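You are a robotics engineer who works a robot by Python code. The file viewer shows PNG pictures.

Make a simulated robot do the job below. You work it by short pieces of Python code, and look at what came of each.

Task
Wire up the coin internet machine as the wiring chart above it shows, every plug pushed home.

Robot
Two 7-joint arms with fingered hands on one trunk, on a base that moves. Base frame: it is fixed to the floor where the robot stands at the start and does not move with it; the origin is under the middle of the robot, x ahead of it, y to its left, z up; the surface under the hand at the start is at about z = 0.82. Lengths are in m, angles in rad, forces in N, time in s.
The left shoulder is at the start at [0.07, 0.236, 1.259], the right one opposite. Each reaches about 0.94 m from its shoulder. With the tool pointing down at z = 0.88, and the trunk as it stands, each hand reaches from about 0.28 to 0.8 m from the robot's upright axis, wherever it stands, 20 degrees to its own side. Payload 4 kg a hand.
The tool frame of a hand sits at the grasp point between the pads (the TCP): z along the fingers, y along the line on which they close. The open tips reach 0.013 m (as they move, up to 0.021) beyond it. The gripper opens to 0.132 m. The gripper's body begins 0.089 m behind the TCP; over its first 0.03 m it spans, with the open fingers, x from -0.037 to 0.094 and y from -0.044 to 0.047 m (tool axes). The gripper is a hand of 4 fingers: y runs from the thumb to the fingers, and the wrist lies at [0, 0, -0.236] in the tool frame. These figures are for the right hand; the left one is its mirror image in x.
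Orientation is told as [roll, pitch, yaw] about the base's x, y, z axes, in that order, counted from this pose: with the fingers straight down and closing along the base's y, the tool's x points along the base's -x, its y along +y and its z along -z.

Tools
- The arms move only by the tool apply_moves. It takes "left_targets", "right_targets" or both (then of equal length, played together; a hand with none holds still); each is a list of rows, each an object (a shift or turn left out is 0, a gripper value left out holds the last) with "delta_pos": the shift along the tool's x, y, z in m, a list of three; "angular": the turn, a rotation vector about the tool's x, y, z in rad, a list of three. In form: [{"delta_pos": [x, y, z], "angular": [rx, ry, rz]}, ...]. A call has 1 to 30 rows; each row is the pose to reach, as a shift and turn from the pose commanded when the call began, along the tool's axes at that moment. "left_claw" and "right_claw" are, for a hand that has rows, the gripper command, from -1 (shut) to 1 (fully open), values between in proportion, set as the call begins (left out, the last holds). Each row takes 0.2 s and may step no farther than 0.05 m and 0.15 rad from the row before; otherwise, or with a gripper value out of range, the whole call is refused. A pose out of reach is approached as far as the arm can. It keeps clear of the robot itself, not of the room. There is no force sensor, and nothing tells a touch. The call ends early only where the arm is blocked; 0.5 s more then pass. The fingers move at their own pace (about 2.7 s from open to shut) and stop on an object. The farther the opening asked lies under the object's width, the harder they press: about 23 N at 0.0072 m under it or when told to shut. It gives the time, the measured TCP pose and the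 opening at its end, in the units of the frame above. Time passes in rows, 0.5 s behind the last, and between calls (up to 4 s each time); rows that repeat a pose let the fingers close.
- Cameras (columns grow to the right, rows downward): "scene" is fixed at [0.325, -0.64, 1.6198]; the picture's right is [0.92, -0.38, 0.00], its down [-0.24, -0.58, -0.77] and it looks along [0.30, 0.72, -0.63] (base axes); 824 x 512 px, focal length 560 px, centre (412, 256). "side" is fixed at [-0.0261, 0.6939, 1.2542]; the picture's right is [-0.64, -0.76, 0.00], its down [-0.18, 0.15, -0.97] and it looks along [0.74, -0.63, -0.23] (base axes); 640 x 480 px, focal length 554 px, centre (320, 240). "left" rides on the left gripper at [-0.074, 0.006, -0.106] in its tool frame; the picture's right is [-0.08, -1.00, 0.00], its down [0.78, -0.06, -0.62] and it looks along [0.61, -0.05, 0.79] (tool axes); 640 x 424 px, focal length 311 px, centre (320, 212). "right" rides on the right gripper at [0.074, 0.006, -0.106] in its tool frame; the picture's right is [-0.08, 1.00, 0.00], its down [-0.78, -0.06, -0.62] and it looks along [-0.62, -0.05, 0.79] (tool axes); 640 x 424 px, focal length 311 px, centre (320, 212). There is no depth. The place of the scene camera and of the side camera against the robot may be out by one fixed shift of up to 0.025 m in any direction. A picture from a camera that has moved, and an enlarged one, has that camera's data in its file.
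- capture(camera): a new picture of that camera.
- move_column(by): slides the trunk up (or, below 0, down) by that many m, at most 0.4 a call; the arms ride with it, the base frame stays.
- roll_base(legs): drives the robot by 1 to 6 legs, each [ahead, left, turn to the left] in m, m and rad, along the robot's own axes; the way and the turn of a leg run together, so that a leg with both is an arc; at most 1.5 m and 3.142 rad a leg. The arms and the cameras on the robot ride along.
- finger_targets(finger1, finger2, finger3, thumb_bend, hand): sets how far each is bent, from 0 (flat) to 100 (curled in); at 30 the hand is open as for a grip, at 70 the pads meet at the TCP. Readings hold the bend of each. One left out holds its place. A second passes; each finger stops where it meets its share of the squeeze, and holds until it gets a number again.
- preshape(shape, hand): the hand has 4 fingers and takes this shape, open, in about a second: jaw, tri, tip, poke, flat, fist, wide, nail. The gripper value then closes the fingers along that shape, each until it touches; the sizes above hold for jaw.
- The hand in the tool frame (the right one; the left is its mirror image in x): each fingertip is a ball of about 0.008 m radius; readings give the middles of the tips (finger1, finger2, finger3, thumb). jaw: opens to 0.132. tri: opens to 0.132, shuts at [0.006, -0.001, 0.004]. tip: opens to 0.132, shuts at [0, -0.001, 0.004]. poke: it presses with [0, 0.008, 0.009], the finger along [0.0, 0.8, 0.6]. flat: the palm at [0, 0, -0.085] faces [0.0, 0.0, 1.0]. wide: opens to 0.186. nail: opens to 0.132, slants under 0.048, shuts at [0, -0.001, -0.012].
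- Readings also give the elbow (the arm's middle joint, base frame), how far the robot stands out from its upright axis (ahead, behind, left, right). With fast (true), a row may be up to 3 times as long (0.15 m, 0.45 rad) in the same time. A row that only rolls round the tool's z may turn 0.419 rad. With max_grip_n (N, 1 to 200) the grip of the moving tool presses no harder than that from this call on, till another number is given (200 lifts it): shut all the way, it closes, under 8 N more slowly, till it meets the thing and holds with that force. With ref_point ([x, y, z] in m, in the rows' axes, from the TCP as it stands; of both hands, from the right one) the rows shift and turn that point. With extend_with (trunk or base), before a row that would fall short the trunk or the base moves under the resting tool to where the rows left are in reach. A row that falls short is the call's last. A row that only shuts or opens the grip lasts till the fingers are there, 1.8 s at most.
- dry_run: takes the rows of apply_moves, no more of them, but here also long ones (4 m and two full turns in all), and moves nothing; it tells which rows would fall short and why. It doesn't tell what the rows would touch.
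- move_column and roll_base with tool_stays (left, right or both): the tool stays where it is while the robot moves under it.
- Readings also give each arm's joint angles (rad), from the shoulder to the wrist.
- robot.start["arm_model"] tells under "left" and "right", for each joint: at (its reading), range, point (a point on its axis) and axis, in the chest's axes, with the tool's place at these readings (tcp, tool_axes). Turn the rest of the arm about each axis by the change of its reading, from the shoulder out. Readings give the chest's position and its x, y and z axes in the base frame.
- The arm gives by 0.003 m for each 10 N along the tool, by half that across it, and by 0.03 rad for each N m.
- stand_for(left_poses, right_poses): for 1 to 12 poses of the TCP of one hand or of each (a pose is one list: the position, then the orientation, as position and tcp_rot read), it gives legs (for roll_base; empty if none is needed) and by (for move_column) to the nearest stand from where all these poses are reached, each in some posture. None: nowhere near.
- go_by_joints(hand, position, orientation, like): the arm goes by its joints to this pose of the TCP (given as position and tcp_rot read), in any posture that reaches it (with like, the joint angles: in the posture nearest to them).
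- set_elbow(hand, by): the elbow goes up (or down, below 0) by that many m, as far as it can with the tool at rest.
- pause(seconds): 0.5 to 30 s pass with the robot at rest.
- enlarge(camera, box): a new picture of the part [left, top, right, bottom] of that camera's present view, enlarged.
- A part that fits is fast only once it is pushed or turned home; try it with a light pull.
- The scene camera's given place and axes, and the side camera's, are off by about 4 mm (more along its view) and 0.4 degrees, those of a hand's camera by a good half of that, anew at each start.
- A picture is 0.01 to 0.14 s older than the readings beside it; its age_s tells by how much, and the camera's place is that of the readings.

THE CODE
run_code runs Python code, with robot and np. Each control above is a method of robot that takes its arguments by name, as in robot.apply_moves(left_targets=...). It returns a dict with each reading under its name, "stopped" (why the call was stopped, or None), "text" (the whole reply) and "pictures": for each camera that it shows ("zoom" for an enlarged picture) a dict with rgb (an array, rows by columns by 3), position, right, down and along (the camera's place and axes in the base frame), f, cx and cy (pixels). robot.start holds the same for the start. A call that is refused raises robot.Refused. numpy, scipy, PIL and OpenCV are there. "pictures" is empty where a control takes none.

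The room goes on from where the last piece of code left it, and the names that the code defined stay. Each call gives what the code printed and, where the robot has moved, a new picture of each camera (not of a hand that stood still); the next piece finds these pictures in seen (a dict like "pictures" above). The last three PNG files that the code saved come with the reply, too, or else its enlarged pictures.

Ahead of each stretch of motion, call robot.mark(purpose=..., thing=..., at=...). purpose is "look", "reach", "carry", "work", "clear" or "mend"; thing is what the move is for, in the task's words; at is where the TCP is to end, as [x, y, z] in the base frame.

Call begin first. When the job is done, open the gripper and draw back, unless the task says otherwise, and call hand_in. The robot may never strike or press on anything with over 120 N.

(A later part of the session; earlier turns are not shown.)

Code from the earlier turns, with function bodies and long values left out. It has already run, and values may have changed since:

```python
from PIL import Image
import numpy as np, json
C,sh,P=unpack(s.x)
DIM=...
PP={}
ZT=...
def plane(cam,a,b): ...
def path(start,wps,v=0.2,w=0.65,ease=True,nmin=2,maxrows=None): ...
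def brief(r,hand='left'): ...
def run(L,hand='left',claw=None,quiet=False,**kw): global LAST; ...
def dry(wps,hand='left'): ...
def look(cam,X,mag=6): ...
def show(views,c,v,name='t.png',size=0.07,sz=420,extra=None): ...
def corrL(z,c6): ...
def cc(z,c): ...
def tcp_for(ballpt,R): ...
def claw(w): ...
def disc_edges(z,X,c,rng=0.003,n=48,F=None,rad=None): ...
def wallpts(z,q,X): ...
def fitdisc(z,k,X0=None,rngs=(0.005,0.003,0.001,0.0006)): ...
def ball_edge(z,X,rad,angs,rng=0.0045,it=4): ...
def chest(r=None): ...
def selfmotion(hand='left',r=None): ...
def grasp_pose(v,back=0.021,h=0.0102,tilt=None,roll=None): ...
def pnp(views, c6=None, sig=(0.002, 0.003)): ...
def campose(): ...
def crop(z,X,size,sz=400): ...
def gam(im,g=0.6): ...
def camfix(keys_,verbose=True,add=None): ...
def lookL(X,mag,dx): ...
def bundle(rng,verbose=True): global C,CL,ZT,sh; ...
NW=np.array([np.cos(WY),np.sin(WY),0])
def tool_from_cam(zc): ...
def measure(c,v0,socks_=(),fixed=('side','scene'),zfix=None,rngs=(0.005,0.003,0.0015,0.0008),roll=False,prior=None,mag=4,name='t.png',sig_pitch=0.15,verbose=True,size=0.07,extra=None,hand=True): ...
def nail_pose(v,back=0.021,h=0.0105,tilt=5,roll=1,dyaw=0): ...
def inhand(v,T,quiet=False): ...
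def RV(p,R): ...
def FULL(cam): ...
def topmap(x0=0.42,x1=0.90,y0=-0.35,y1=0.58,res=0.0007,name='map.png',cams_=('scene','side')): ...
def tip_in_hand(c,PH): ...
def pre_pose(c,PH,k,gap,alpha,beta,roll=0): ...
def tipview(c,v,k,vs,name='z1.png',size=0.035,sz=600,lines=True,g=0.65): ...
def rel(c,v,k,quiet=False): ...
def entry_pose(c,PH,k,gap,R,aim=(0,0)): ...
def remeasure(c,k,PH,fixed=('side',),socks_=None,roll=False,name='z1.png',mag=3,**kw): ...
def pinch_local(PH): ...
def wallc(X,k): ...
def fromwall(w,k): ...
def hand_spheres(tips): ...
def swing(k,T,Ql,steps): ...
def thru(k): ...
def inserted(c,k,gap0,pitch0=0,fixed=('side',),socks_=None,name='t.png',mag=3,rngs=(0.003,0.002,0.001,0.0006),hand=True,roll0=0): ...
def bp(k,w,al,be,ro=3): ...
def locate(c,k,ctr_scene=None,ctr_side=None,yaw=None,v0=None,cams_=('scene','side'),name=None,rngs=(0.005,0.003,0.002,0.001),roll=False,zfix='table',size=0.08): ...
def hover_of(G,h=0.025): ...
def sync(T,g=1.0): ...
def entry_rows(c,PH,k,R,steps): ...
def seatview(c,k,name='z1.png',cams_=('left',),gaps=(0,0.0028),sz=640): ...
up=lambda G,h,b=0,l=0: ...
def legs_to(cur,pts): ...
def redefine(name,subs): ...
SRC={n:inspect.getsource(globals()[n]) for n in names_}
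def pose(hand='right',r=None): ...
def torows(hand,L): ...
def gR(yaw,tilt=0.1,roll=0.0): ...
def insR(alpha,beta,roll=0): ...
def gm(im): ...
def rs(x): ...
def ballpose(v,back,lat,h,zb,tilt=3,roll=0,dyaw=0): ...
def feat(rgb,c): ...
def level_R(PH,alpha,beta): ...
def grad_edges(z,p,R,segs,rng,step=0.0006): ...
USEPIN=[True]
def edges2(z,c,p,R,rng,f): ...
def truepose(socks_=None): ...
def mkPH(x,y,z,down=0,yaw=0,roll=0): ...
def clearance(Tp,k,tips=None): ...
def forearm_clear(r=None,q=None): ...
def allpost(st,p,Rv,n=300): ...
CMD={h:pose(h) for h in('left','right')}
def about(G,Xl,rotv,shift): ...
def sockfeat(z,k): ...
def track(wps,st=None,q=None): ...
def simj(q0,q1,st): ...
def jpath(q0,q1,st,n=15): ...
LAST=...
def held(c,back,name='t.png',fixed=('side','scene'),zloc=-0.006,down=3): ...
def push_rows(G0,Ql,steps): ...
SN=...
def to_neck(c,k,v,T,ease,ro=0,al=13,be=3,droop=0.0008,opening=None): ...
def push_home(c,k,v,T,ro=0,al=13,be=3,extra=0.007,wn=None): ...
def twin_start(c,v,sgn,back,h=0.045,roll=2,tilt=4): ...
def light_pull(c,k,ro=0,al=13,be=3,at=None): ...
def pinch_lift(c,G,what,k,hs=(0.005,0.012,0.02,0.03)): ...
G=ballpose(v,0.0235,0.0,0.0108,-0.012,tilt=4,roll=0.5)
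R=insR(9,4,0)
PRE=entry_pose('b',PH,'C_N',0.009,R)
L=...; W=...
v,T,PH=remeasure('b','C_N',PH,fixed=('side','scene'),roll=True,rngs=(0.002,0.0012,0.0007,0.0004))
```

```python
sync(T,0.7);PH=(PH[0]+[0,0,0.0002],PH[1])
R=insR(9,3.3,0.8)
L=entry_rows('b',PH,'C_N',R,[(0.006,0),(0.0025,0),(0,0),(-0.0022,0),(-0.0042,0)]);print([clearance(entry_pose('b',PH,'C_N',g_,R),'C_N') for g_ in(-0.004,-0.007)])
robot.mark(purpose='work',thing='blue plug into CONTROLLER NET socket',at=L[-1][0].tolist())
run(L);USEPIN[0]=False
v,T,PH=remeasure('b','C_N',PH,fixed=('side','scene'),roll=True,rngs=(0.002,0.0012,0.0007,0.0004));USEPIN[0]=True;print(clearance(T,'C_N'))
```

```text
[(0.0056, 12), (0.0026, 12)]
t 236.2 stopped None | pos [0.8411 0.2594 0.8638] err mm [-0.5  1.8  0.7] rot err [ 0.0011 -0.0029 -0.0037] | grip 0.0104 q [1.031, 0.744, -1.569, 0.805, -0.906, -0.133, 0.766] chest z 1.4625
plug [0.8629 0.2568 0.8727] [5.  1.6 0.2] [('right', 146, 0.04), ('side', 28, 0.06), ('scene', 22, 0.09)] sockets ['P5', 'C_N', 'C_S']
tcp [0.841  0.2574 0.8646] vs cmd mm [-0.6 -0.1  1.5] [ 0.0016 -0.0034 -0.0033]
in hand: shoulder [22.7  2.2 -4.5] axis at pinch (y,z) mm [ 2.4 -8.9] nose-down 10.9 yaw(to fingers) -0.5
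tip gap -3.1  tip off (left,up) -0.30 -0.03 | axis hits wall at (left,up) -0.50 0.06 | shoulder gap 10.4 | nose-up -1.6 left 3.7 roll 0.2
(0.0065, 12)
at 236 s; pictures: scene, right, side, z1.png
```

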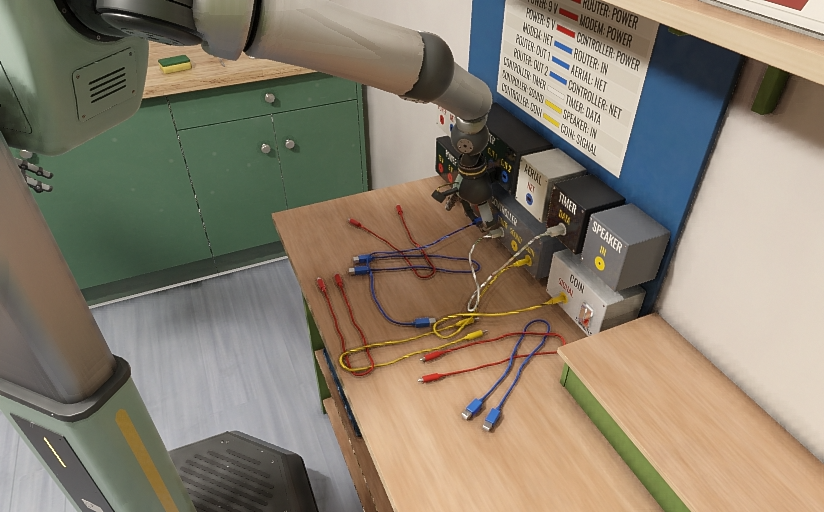

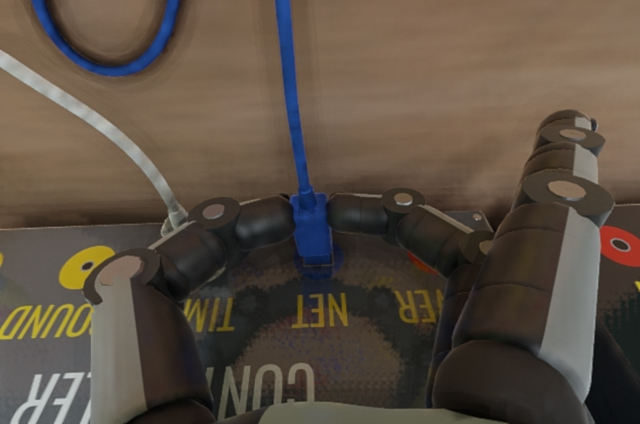

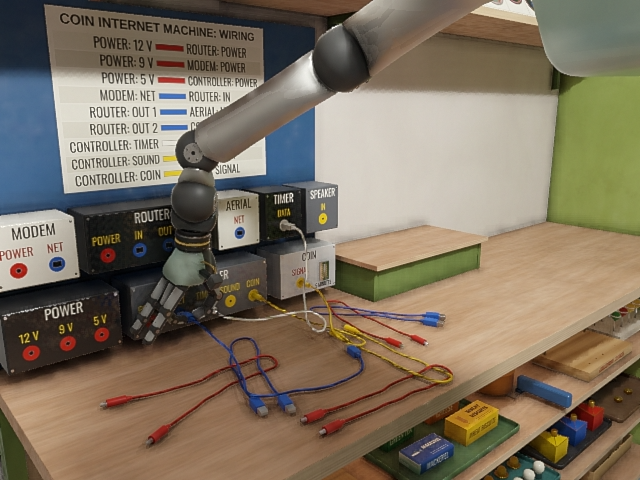

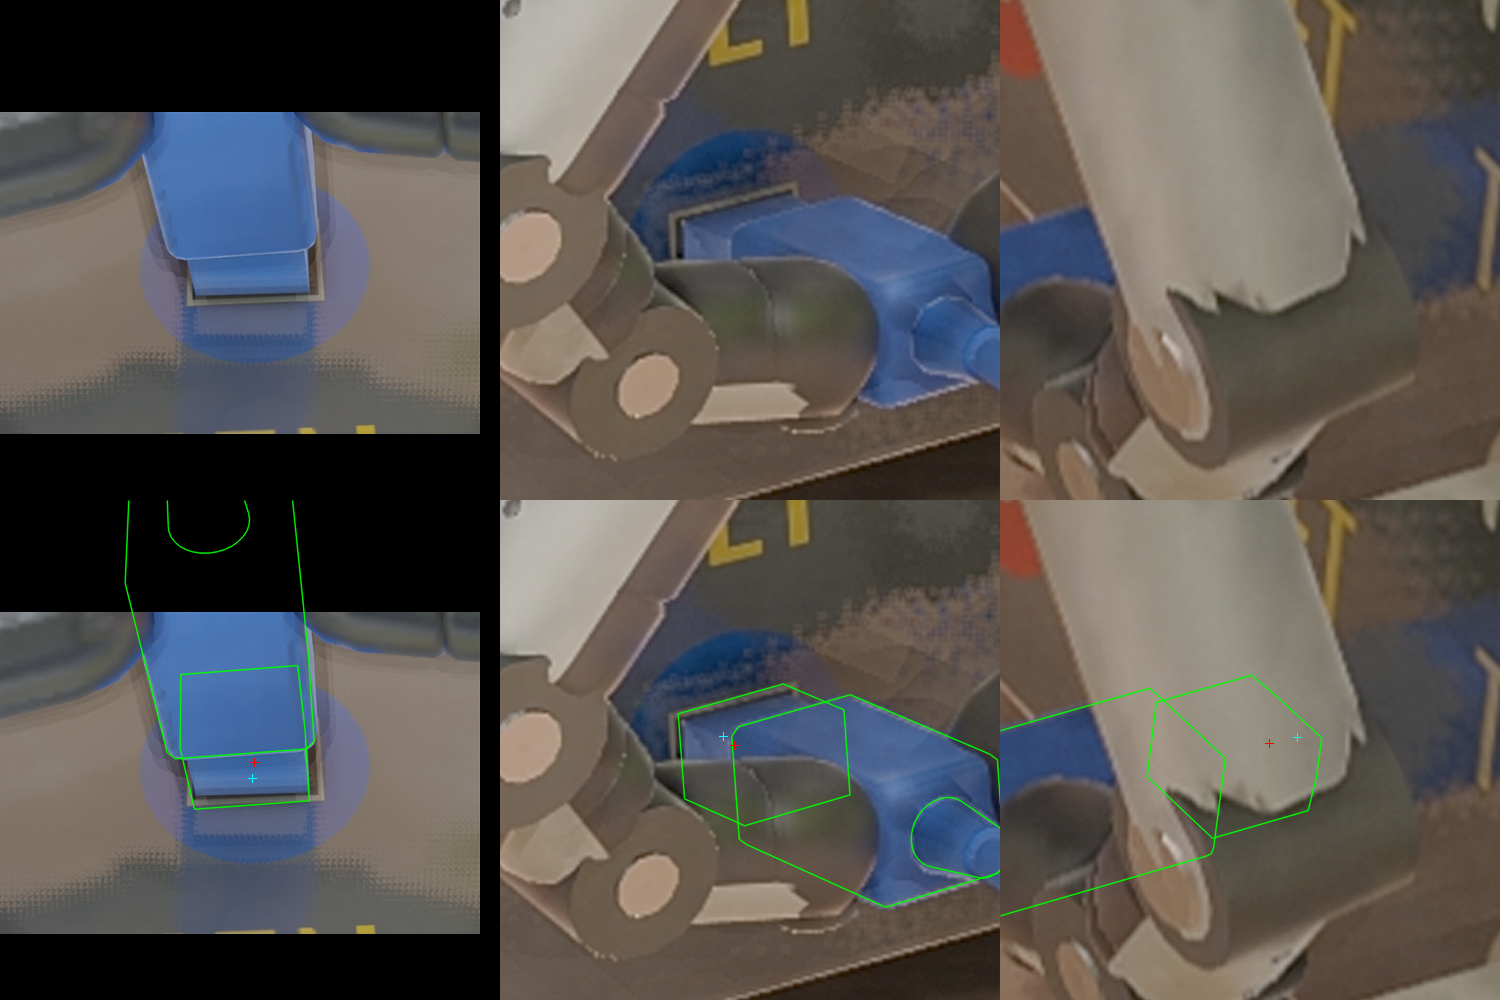

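```python
G0=CMD['right'];Ql=pinch_local(PH)
L=push_rows(G0,Ql,[(0,0.0003,-0.0004,0.4,0),(0.0007,0.0005,-0.0008,0.8,0),(0.003,0.0006,-0.0008,1.2,0),(0.0052,0.0006,-0.0008,1.4,0),(0.0072,0.0006,-0.0008,1.5,0)])
run(L,claw=-1,max_grip_n=18);USEPIN[0]=False
v,T,PH=remeasure('b','C_N',PH,fixed=('side','scene'),roll=True,rngs=(0.002,0.0012,0.0007,0.0004));USEPIN[0]=True;print(clearance(T,'C_N'),LAST['right_bend'],LAST['right_fingertips'])
```

```text
t 237.5 stopped None | pos [0.8452 0.2595 0.8622] err mm [-3.8  1.2 -0.1] rot err [-0.0028  0.002  -0.0006] | grip 0.008 q [1.03, 0.733, -1.574, 0.792, -0.888, -0.147, 0.759] chest z 1.464
plug [0.8672 0.2576 0.8725] [ 4.4 -2.7  0.5] [('right', 143, 0.05), ('side', 34, 0.13), ('scene', 23, 0.11)] sockets ['P5', 'C_S']
tcp [0.8457 0.2585 0.8629] vs cmd mm [-3.3  0.2  0.6] [-0.0045  0.0008 -0.0021]
in hand: shoulder [22.7  2.5 -5.6] axis at pinch (y,z) mm [ 2.5 -8.6] nose-down 7.7 yaw(to fingers) 0.1
tip gap -7.4  tip off (left,up) 0.29 0.80 | axis hits wall at (left,up) -0.10 0.45 | shoulder gap 6.1 | nose-up 2.7 left 3.1 roll 0.5
(0.0006, 4) [24.0, 74.0, 17.0, 55.0] [[0.023, 0.0798, 0.003], [-0.0001, 0.0104, -0.0106], [-0.024, 0.0865, 0.0009], [-0.0003, -0.0157, -0.0124]]
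at 238 s; pictures: scene, right, side, z1.png
```

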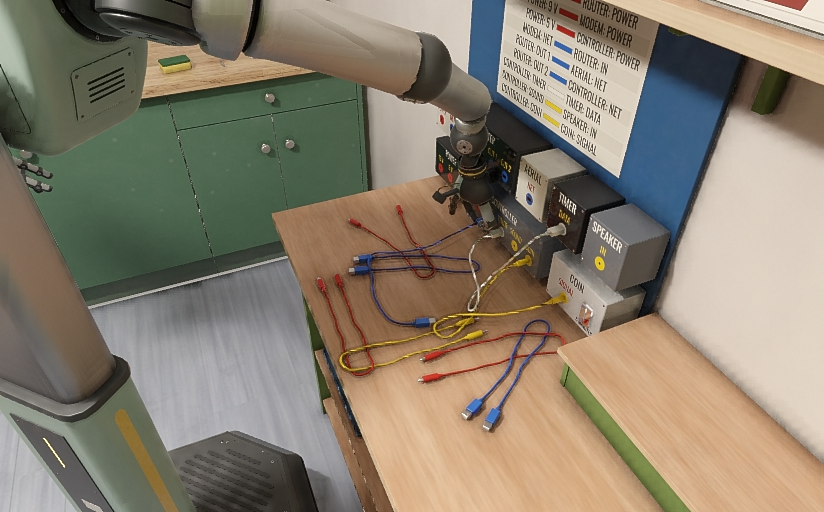

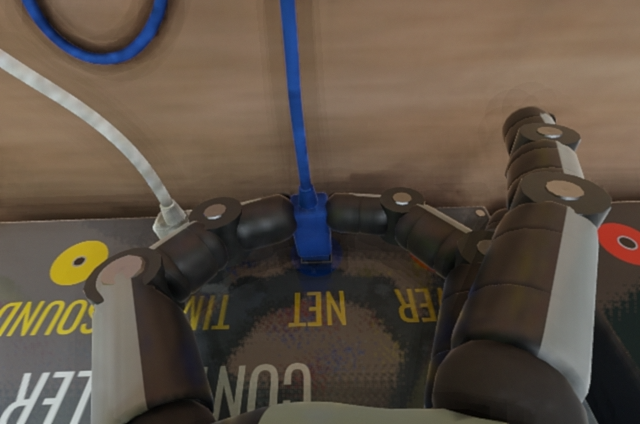

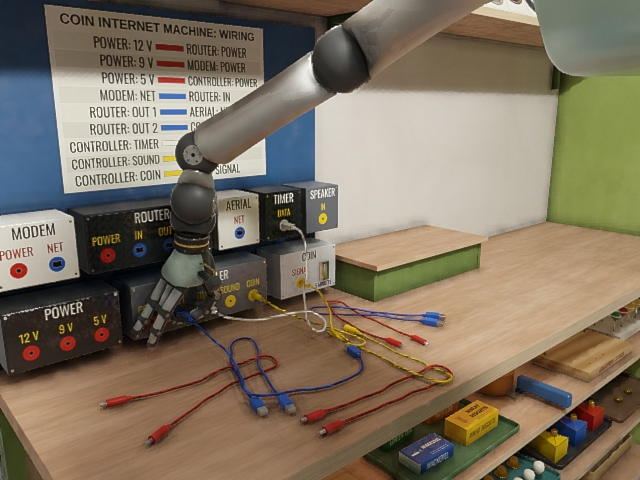

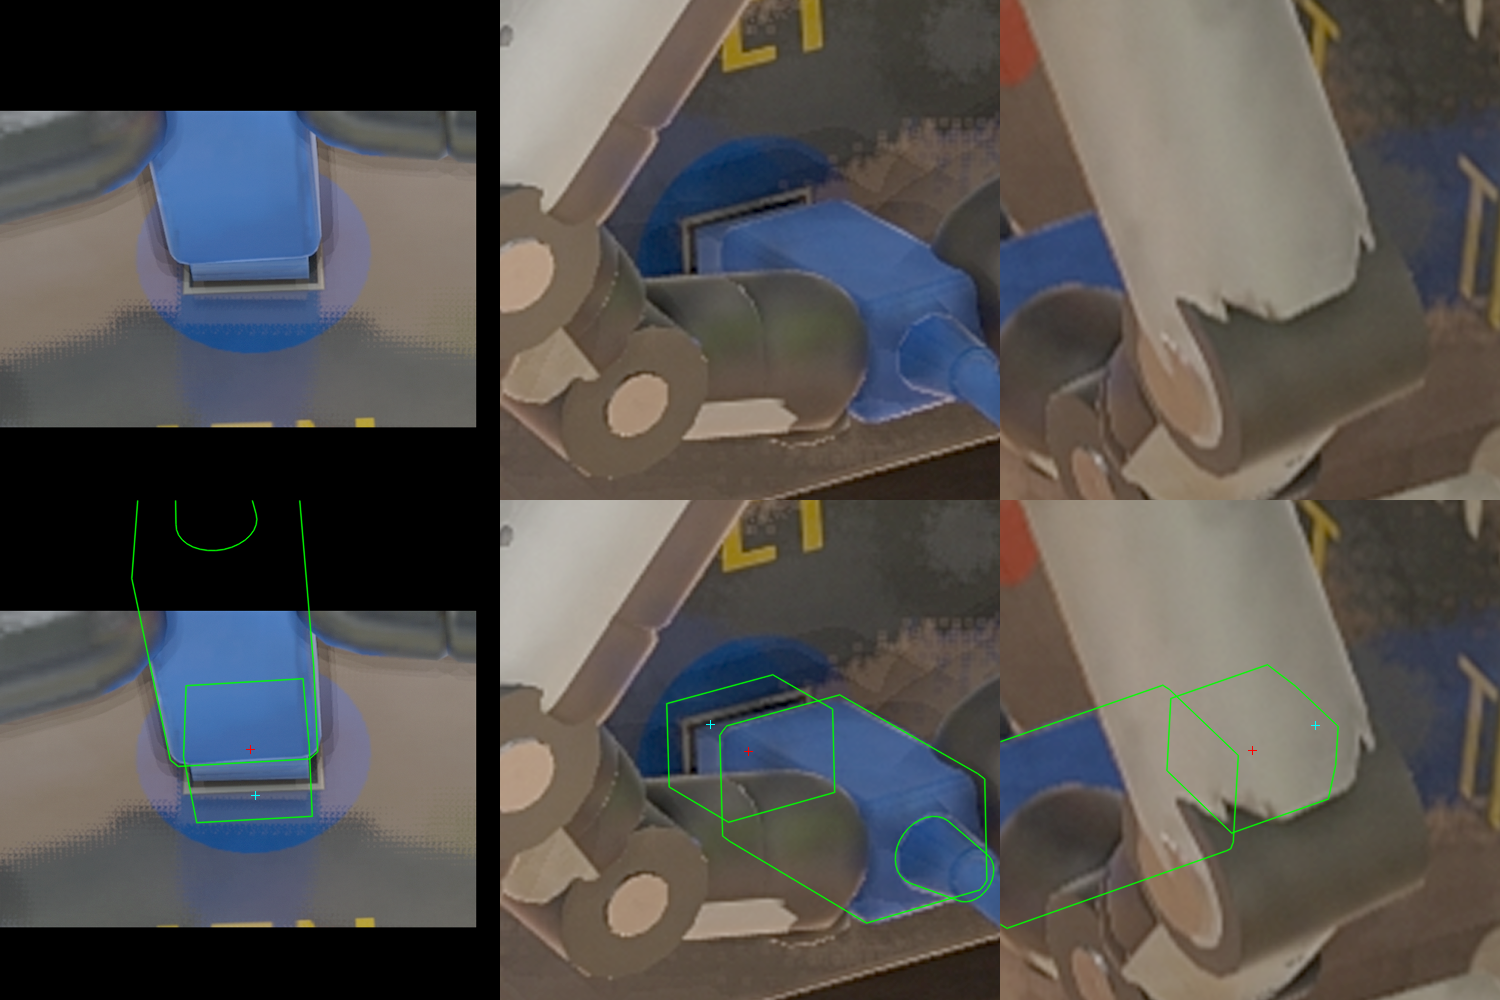

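```python
import inspect
for cam in ('scene','side','right'):
    Image.fromarray(robot.capture(camera=cam)['pictures'][cam]['rgb']).save(cam+'.png')
print(LAST['text'])
print(SN.keys())
rel('b',v,'C_N')
```

```text
t: 237.5
left_position: [-0.1568, 0.7255, 0.9122]
left_tcp_rot: [0.007, 0.174, -1.533]
left_grip_width: 0.1311
left_shape: nail
left_bend: [2.0, 30.0, 1.0, 30.0]
left_fingertips: [[-0.0235, 0.0999, -0.0103], [-0.0002, 0.0746, 0.0045], [0.0222, 0.1025, -0.0117], [0.0001, -0.0768, 0.0032]]
left_joint angles: [1.243, 1.728, -2.241, 1.918, -0.468, -0.367, 0.812]
left_elbow: [-0.3076, 0.5984, 1.4539]
right_position: [0.8452, 0.2595, 0.8622]
right_tcp_rot: [0.01, -0.181, 0.078]
right_grip_width: 0.008
right_shape: nail
right_bend: [24.0, 74.0, 17.0, 55.0]
right_fingertips: [[0.023, 0.0798, 0.003], [-0.0001, 0.0104, -0.0106], [-0.024, 0.0865, 0.0009], [-0.0003, -0.0157, -0.0124]]
right_joint angles: [1.03, 0.733, -1.574, 0.792, -0.888, -0.147, 0.759]
right_elbow: [0.6184, 0.0806, 1.3201]
right joints allow a turn about the tool's z of: [6.283, -4.363]
trunk travel left (down, up): [-0.942, -0.003]
robot x, y, heading: [0.0864, 0.169, 0.798]
stands out: [0.684, 0.288, 0.649, 0.539]
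chest position: [0.0826, 0.1711, 1.464]
chest axes: [[0.697, 0.7171, -0.0016], [-0.7171, 0.697, -0.0013], [0.0002, 0.0021, 1.0]]
dict_keys(['P12', 'P9', 'P5', 'C_P', 'C_N', 'C_T', 'C_S', 'MOD_P', 'MOD_N', 'RT_P', 'RT_IN', 'RT_O1', 'RT_O2', 'AER', 'SPK'])
tip gap -7.4  tip off (left,up) 0.29 0.80 | axis hits wall at (left,up) -0.10 0.45 | shoulder gap 6.1 | nose-up 2.7 left 3.1 roll 0.5
at 238 s; pictures: scene.png, side.png, right.png
```

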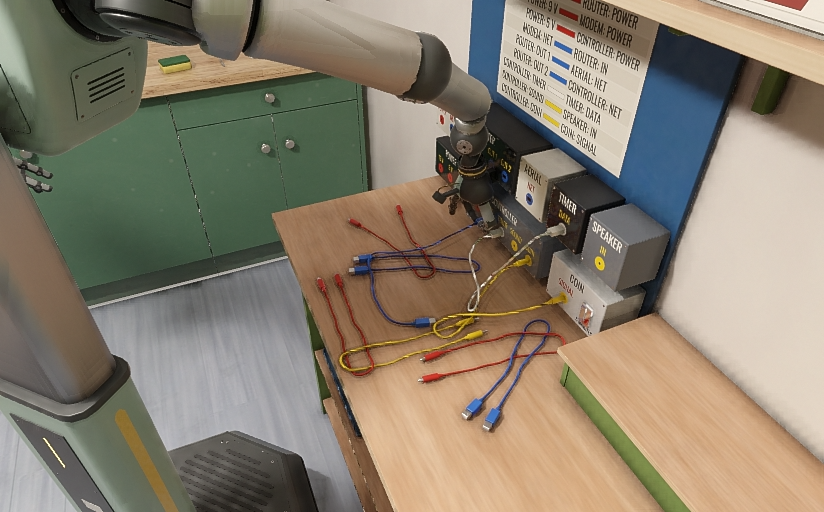

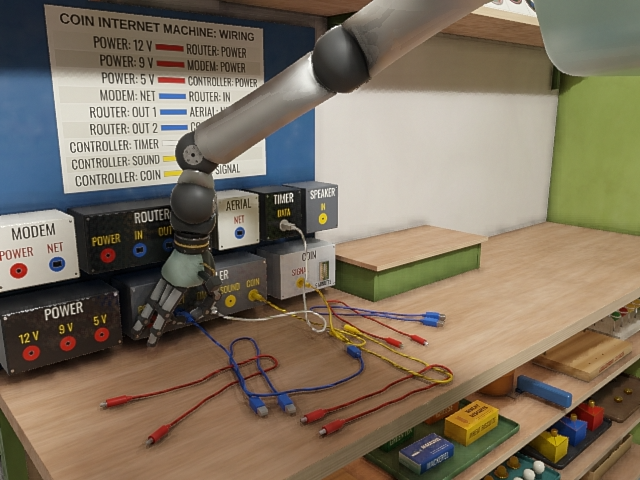

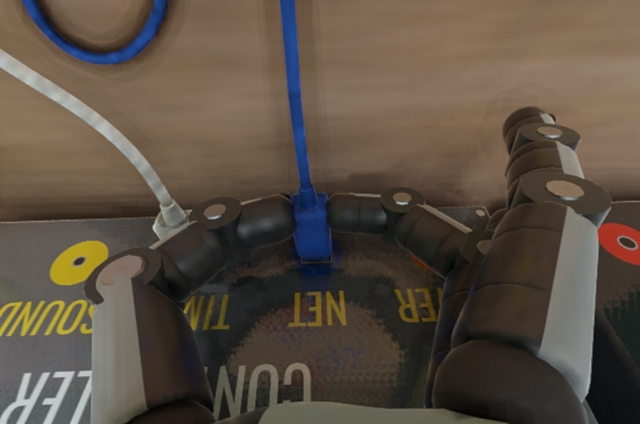

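```python
v,T=to_neck('b','C_N',v,T,0.003,opening=0.020)
print(LAST['right_fingertips'],LAST['right_bend'])
```

```text
t 241.6 stopped None | pos [0.8339 0.2584 0.8585] err mm [-0.1  1.7 -0.1] rot err [-0.0022  0.0027 -0.0043] | grip 0.0209 q [1.002, 0.78, -1.566, 0.927, -0.855, -0.25, 0.827] chest z 1.4634
plug [0.8678 0.2579 0.8729] [ 4.  -4.   1.4] [('right', 150, 0.11), ('side', 32, 0.26), ('scene', 18, 0.14)] sockets ['C_P', 'C_T']
tcp [0.8344 0.2571 0.8578] vs cmd mm [ 0.4  0.4 -0.8] [-0.0014  0.0013 -0.0067]
tip gap -8.0  tip off (left,up) 0.53 1.48 | axis hits wall at (left,up) 0.15 0.93 | shoulder gap 5.5 | nose-up 4.0 left 2.7 roll 1.4
in hand: shoulder [35.9  1.4 -7.2] axis at pinch (y,z) mm [  1.5 -12.9] nose-down 9.0 yaw(to fingers) -0.1
ball line [-41.4  -1.9  -3.1] neck [-40.5  -1.8  -1.9]
[[0.0231, 0.0834, 0.0009], [0.0003, 0.0178, -0.0122], [-0.0235, 0.0901, -0.0022], [-0.0002, -0.0227, -0.0115]] [21.0, 70.0, 14.0, 51.0]
at 242 s; pictures: scene, right, side, t.png
```

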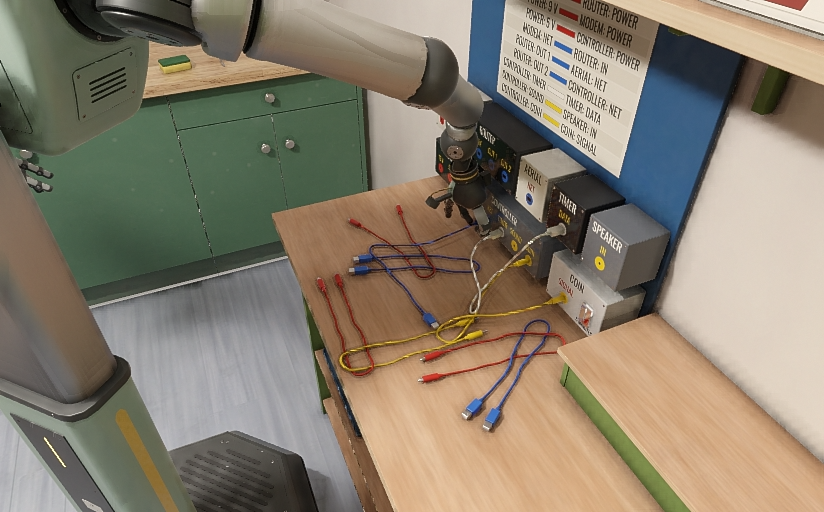

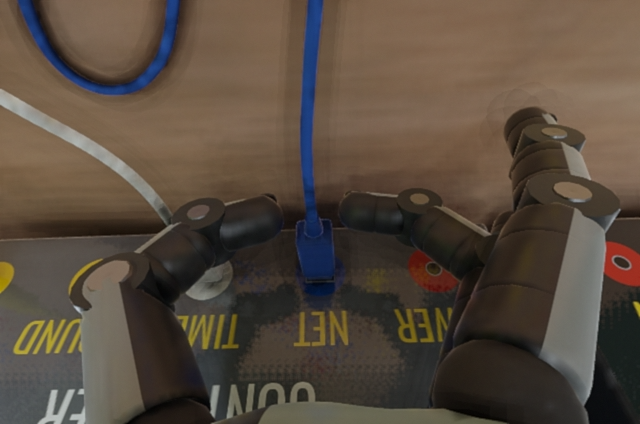

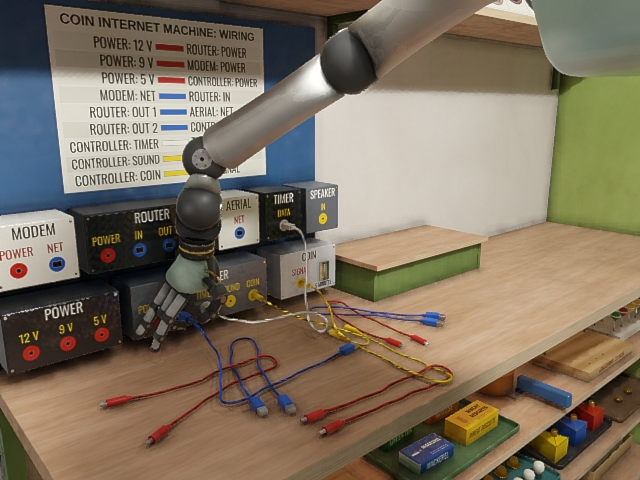

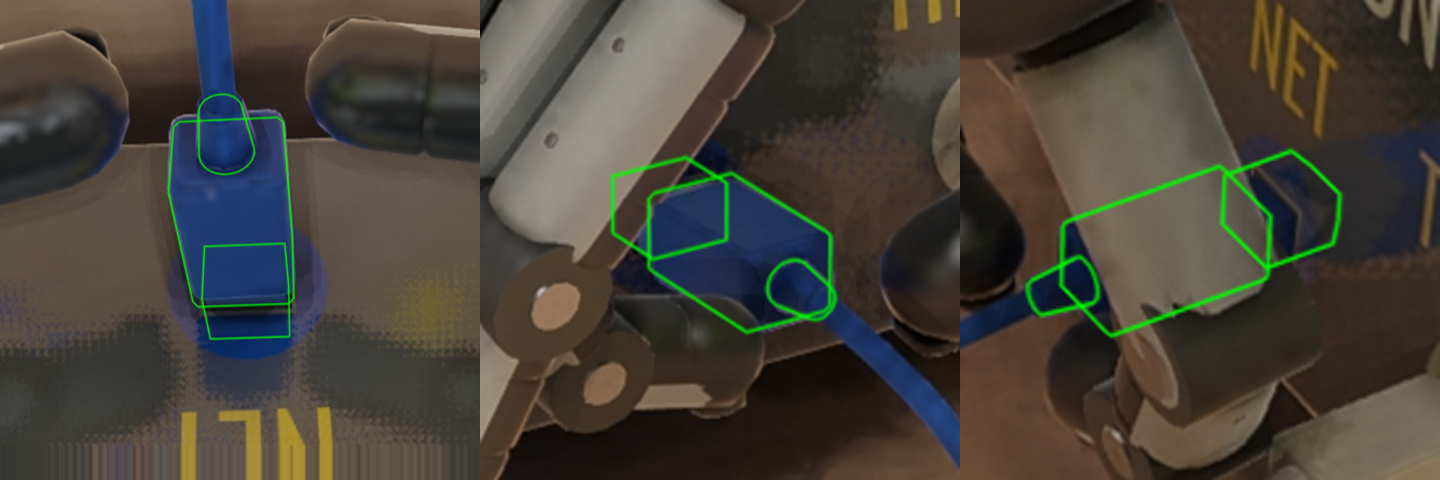

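```python
T=push_home('b','C_N',v,T,extra=0.0075)
```

```text
t 244.3 stopped None | pos [0.8399 0.2594 0.8592] err mm [-8.2  0.1 -1.2] rot err [0.0049 0.0003 0.0023] | grip 0.0022 q [1.007, 0.761, -1.567, 0.874, -0.852, -0.222, 0.792] chest z 1.4632
right C_N (array([0. , 0.1, 0.1]), 30, 0.11)
ball line [-34.9  -0.2  -0.9] [[0.0225, 0.0809, 0.0027], [-0.0001, 0.0062, -0.012], [-0.0225, 0.0835, 0.0022], [0.0005, -0.012, -0.0131]]
at 244 s; pictures: scene, right, side, a.png
```

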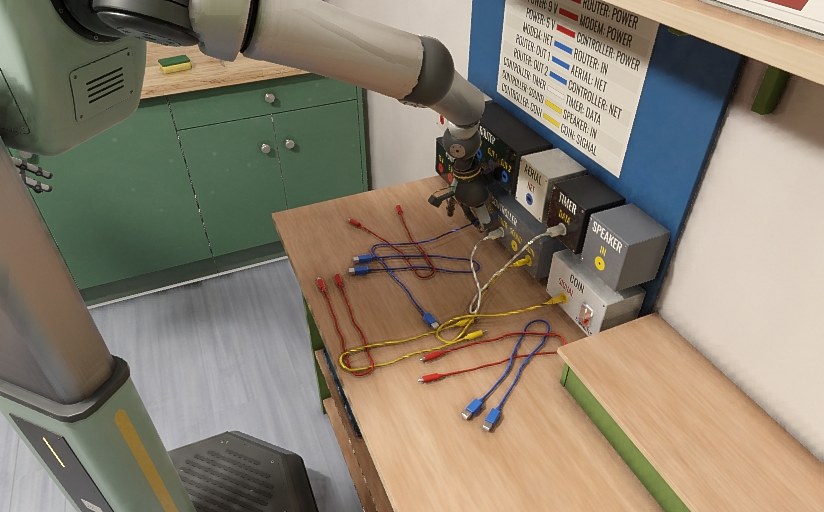

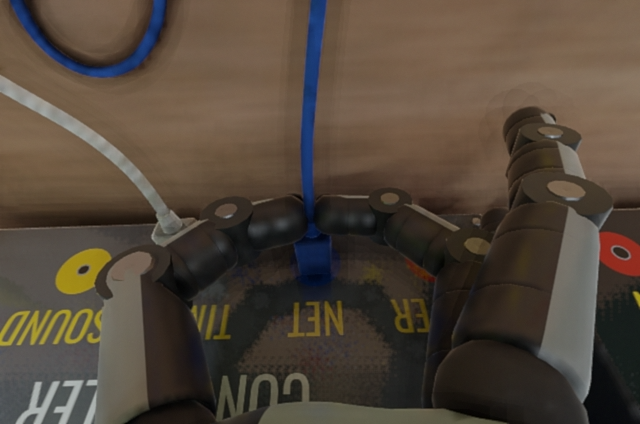

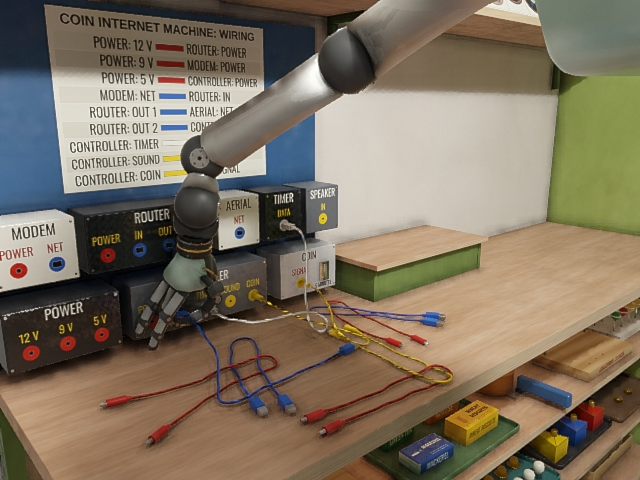

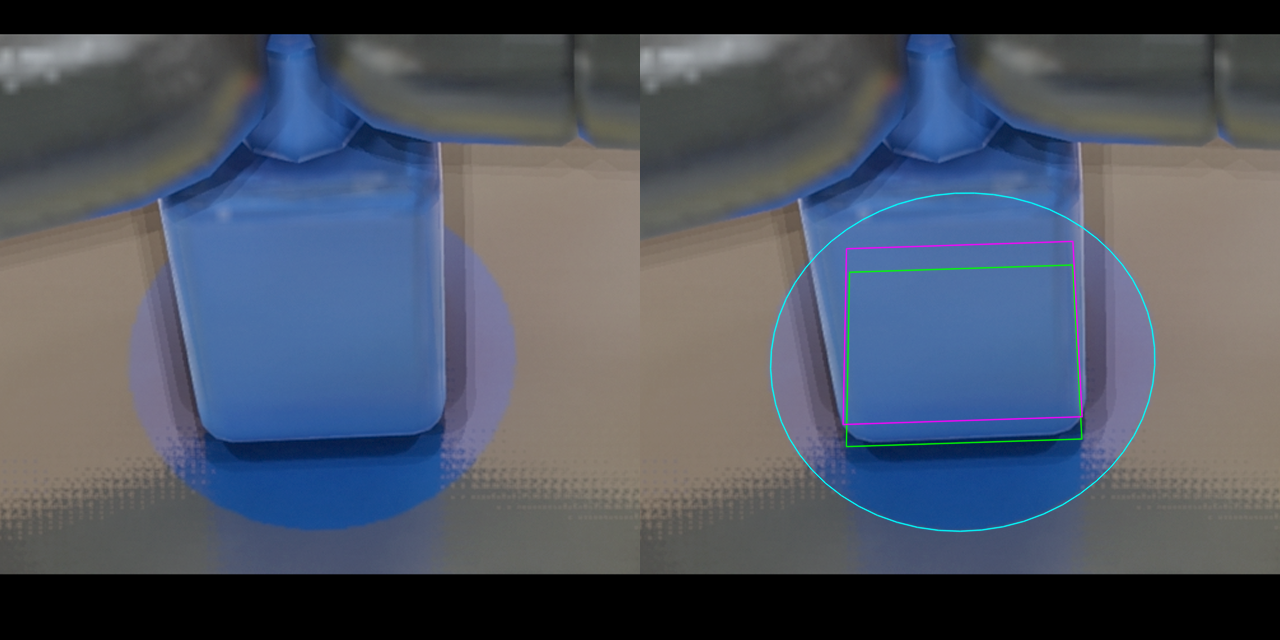

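```python
G0=light_pull('b','C_N');print(np.round((pose('right')[0]-CMD['right'][0])*1e3,1))
seatview('b','C_N','a.png',cams_=('right',))
topmap(0.42,0.90,-0.30,0.55,0.0007)
```

```text
[ 0.5  1.7 -0.9]
right C_N (array([0. , 0.1, 0.1]), 28, 0.1)
at 245 s; pictures: scene, side, a.png, map.png
```

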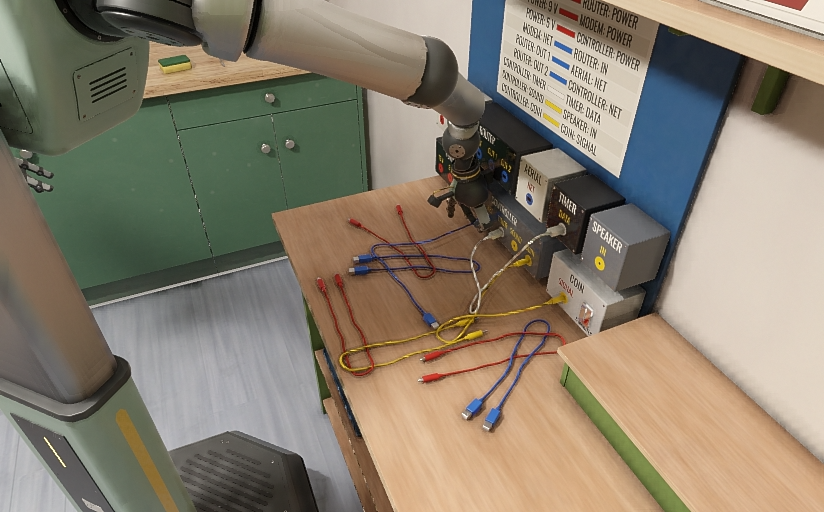

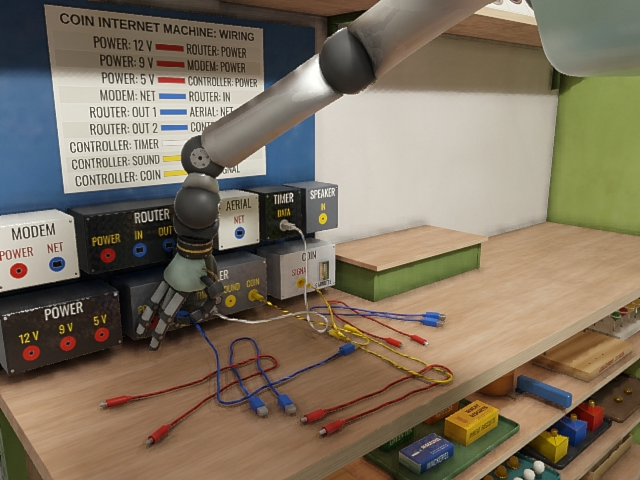

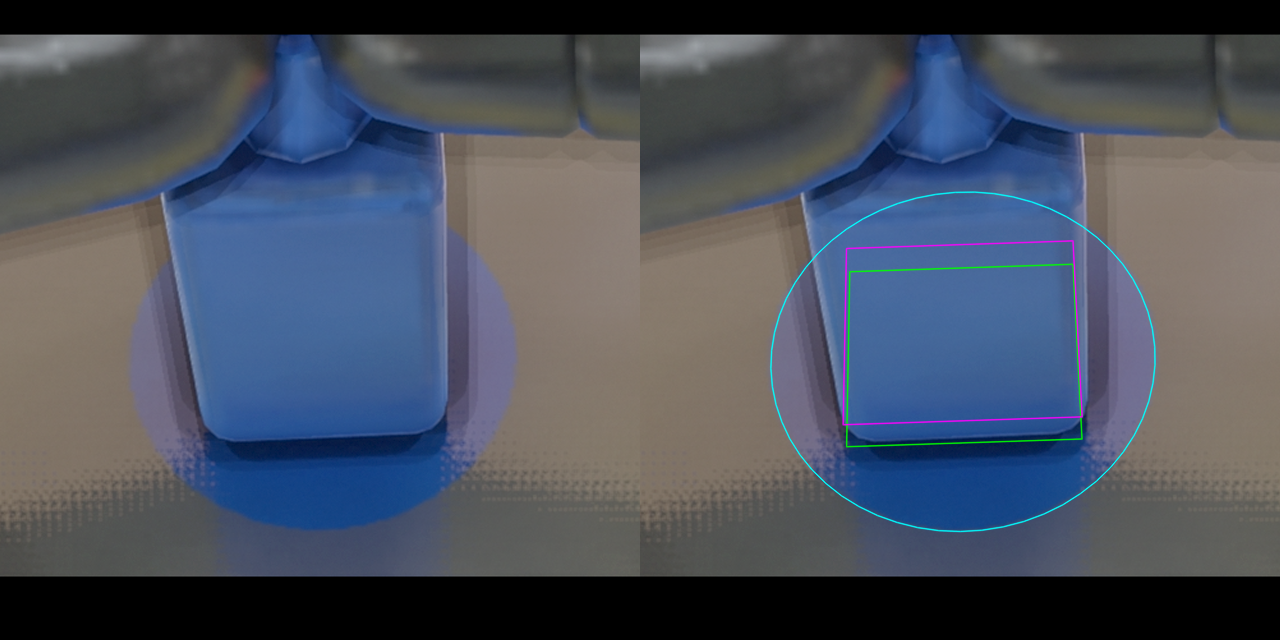

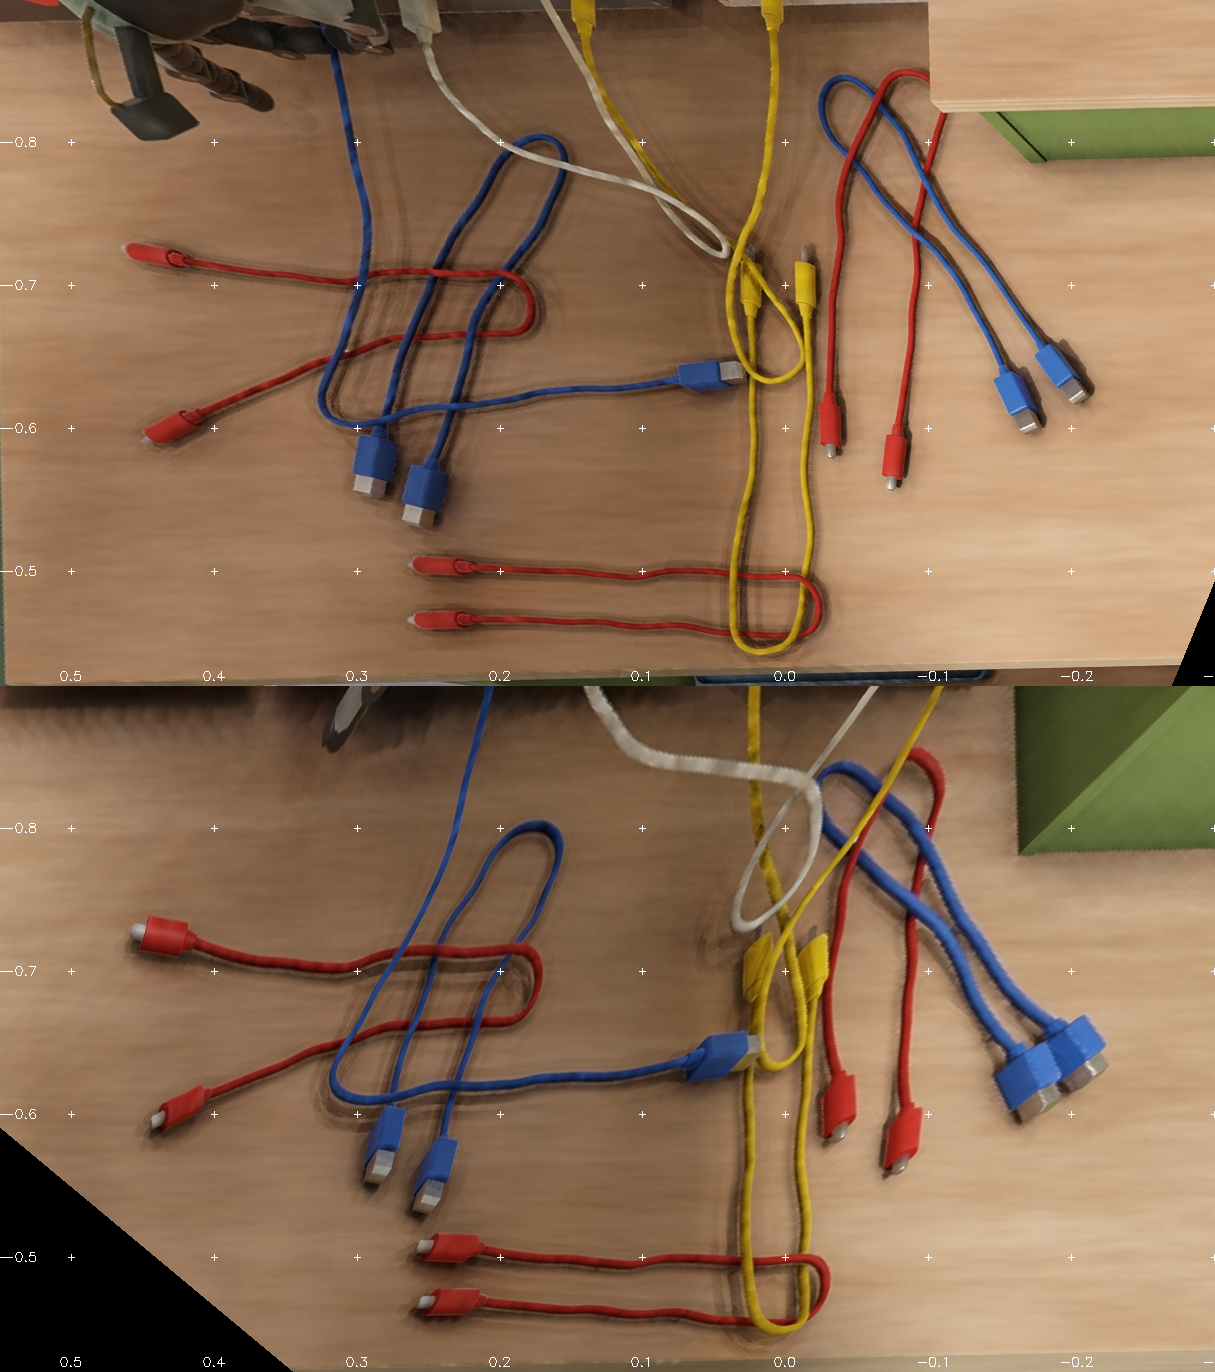

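```python
print(LAST['right_fingertips'],LAST['right_bend'])
ims=[]
ims.append(locate('r','R3a',v0=np.r_[0.589,-0.033,ZT+0.0061,np.radians(182),0,0]))
ims.append(locate('r','R3b',v0=np.r_[0.566,-0.076,ZT+0.0061,np.radians(174),0,0]))
Image.fromarray(np.vstack([np.array(i) for i in ims])).save('a.png')
print(robot.start['arm_model']['right'])
for k in ('C_P','P5'):
    print(k,dry([up(G0,0.03,0.03),bp(k,[-0.028,0,0],13,3,0)],'right'))
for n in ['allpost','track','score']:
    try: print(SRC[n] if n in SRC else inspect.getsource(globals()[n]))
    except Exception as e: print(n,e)
```

```text
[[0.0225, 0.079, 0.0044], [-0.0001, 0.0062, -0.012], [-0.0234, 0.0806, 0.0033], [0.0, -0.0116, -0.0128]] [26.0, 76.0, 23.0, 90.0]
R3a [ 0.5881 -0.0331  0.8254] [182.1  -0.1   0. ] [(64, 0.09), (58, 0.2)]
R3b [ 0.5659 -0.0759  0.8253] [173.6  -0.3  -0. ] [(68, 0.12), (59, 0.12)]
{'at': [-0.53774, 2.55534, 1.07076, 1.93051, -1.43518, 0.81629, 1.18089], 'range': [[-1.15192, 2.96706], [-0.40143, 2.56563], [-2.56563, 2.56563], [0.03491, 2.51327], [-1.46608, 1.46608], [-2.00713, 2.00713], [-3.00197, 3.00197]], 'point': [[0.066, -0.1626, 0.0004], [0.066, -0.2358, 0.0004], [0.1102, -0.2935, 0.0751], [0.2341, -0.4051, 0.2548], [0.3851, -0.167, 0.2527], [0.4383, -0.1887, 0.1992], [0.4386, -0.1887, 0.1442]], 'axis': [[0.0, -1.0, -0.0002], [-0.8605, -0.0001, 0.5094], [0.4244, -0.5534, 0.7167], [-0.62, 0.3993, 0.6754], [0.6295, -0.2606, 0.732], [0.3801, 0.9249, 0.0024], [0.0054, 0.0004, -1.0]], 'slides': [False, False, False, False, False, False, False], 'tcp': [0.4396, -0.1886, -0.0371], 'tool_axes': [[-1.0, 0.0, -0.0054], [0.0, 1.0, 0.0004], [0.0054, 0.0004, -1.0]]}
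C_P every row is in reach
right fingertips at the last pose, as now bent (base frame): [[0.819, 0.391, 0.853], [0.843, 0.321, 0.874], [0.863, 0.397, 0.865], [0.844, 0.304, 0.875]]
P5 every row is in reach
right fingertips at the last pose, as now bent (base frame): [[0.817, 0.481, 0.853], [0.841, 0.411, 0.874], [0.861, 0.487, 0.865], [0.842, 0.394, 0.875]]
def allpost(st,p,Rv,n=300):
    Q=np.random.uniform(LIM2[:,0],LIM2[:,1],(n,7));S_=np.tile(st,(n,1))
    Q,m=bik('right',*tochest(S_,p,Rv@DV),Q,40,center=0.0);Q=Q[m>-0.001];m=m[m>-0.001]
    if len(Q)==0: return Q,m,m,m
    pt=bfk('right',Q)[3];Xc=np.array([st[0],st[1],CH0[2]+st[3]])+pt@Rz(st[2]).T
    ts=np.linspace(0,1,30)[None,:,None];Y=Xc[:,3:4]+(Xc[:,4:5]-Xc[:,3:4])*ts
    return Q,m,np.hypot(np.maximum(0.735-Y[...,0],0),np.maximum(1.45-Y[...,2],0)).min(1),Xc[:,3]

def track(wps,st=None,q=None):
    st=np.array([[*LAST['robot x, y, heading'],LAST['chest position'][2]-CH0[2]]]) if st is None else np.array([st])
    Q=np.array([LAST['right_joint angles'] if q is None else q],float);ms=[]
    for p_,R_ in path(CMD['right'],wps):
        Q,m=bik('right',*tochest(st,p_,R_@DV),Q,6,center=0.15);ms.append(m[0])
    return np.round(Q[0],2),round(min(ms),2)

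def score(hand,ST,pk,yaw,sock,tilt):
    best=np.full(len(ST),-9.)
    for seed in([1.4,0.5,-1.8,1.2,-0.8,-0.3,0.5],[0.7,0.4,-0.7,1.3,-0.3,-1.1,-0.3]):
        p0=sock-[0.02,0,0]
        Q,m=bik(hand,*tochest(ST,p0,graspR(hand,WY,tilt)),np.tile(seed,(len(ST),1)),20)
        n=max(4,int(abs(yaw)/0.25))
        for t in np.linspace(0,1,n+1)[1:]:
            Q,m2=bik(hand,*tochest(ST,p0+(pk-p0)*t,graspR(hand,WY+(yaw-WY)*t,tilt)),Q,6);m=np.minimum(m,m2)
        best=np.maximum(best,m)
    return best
at 245 s; pictures: scene, side, a.png
```

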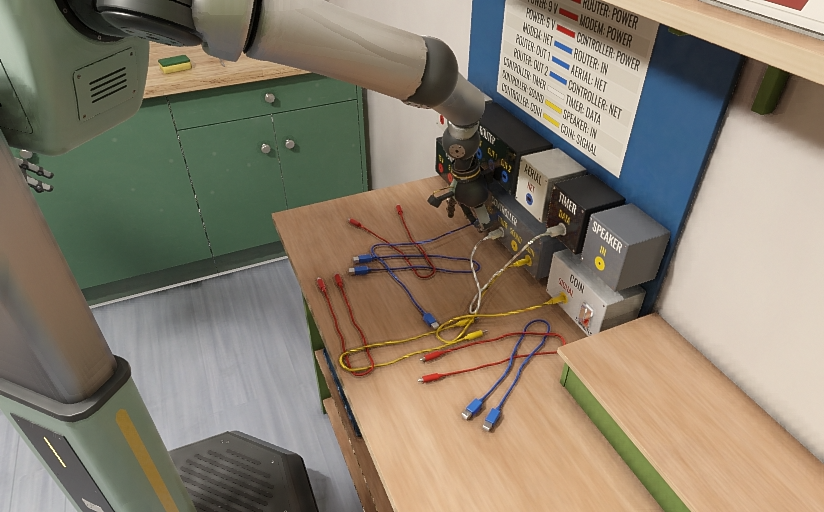

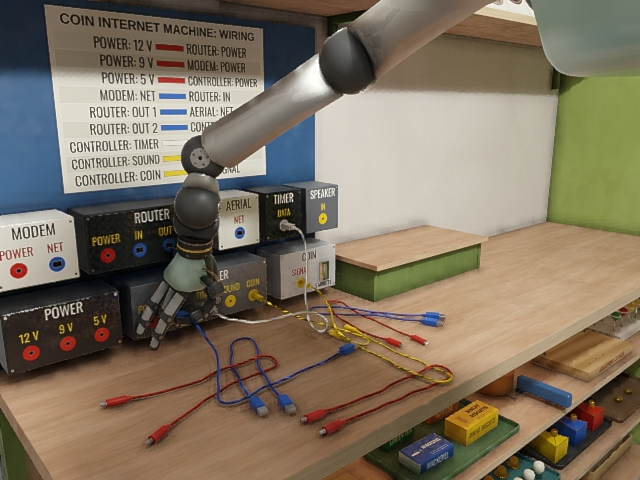

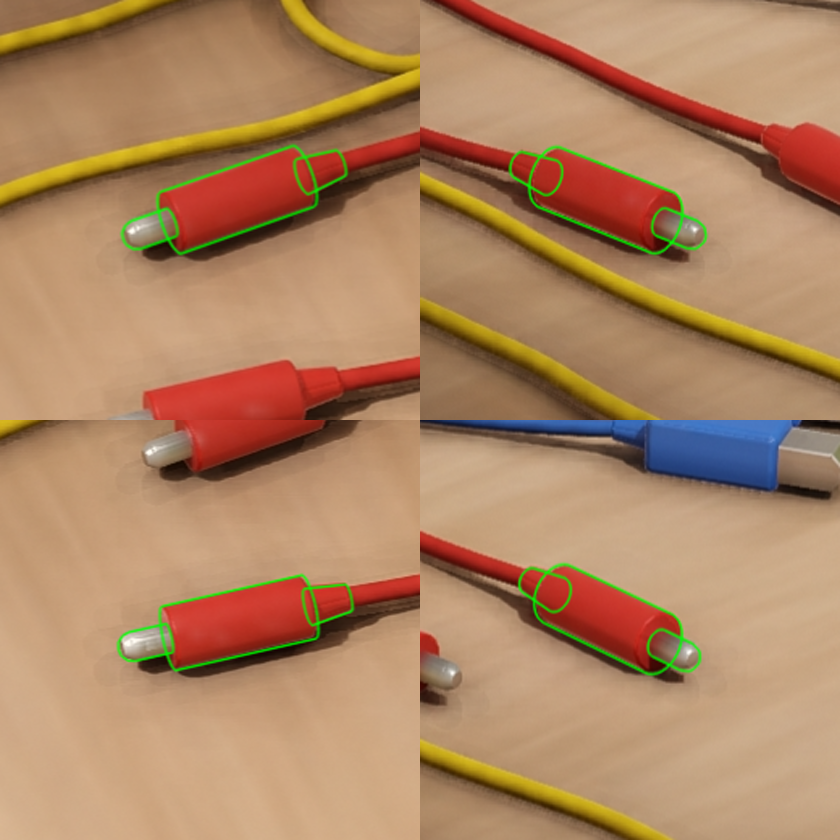

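```python
v=PP['R3a'].copy()
Hv=ballpose(v,0.0235,0.005,0.035,-0.012,tilt=4.5,roll=2)
W=[up(G0,0.022,0.012),(np.array([0.76,0.22,0.935]),gR(np.radians(35),0.12)),(np.array([0.655,0.09,0.935]),gR(np.radians(115),0.08)),(Hv[0]+[0.005,0.012,0.04],gR(np.radians(175),0.08)),Hv]
print(dry(W,'right'))
```

```text
every row is in reach
right fingertips at the last pose, as now bent (base frame): [[0.637, -0.116, 0.839], [0.613, -0.044, 0.855], [0.592, -0.121, 0.844], [0.612, -0.027, 0.855]]
at 245 s; pictures: scene, side
```

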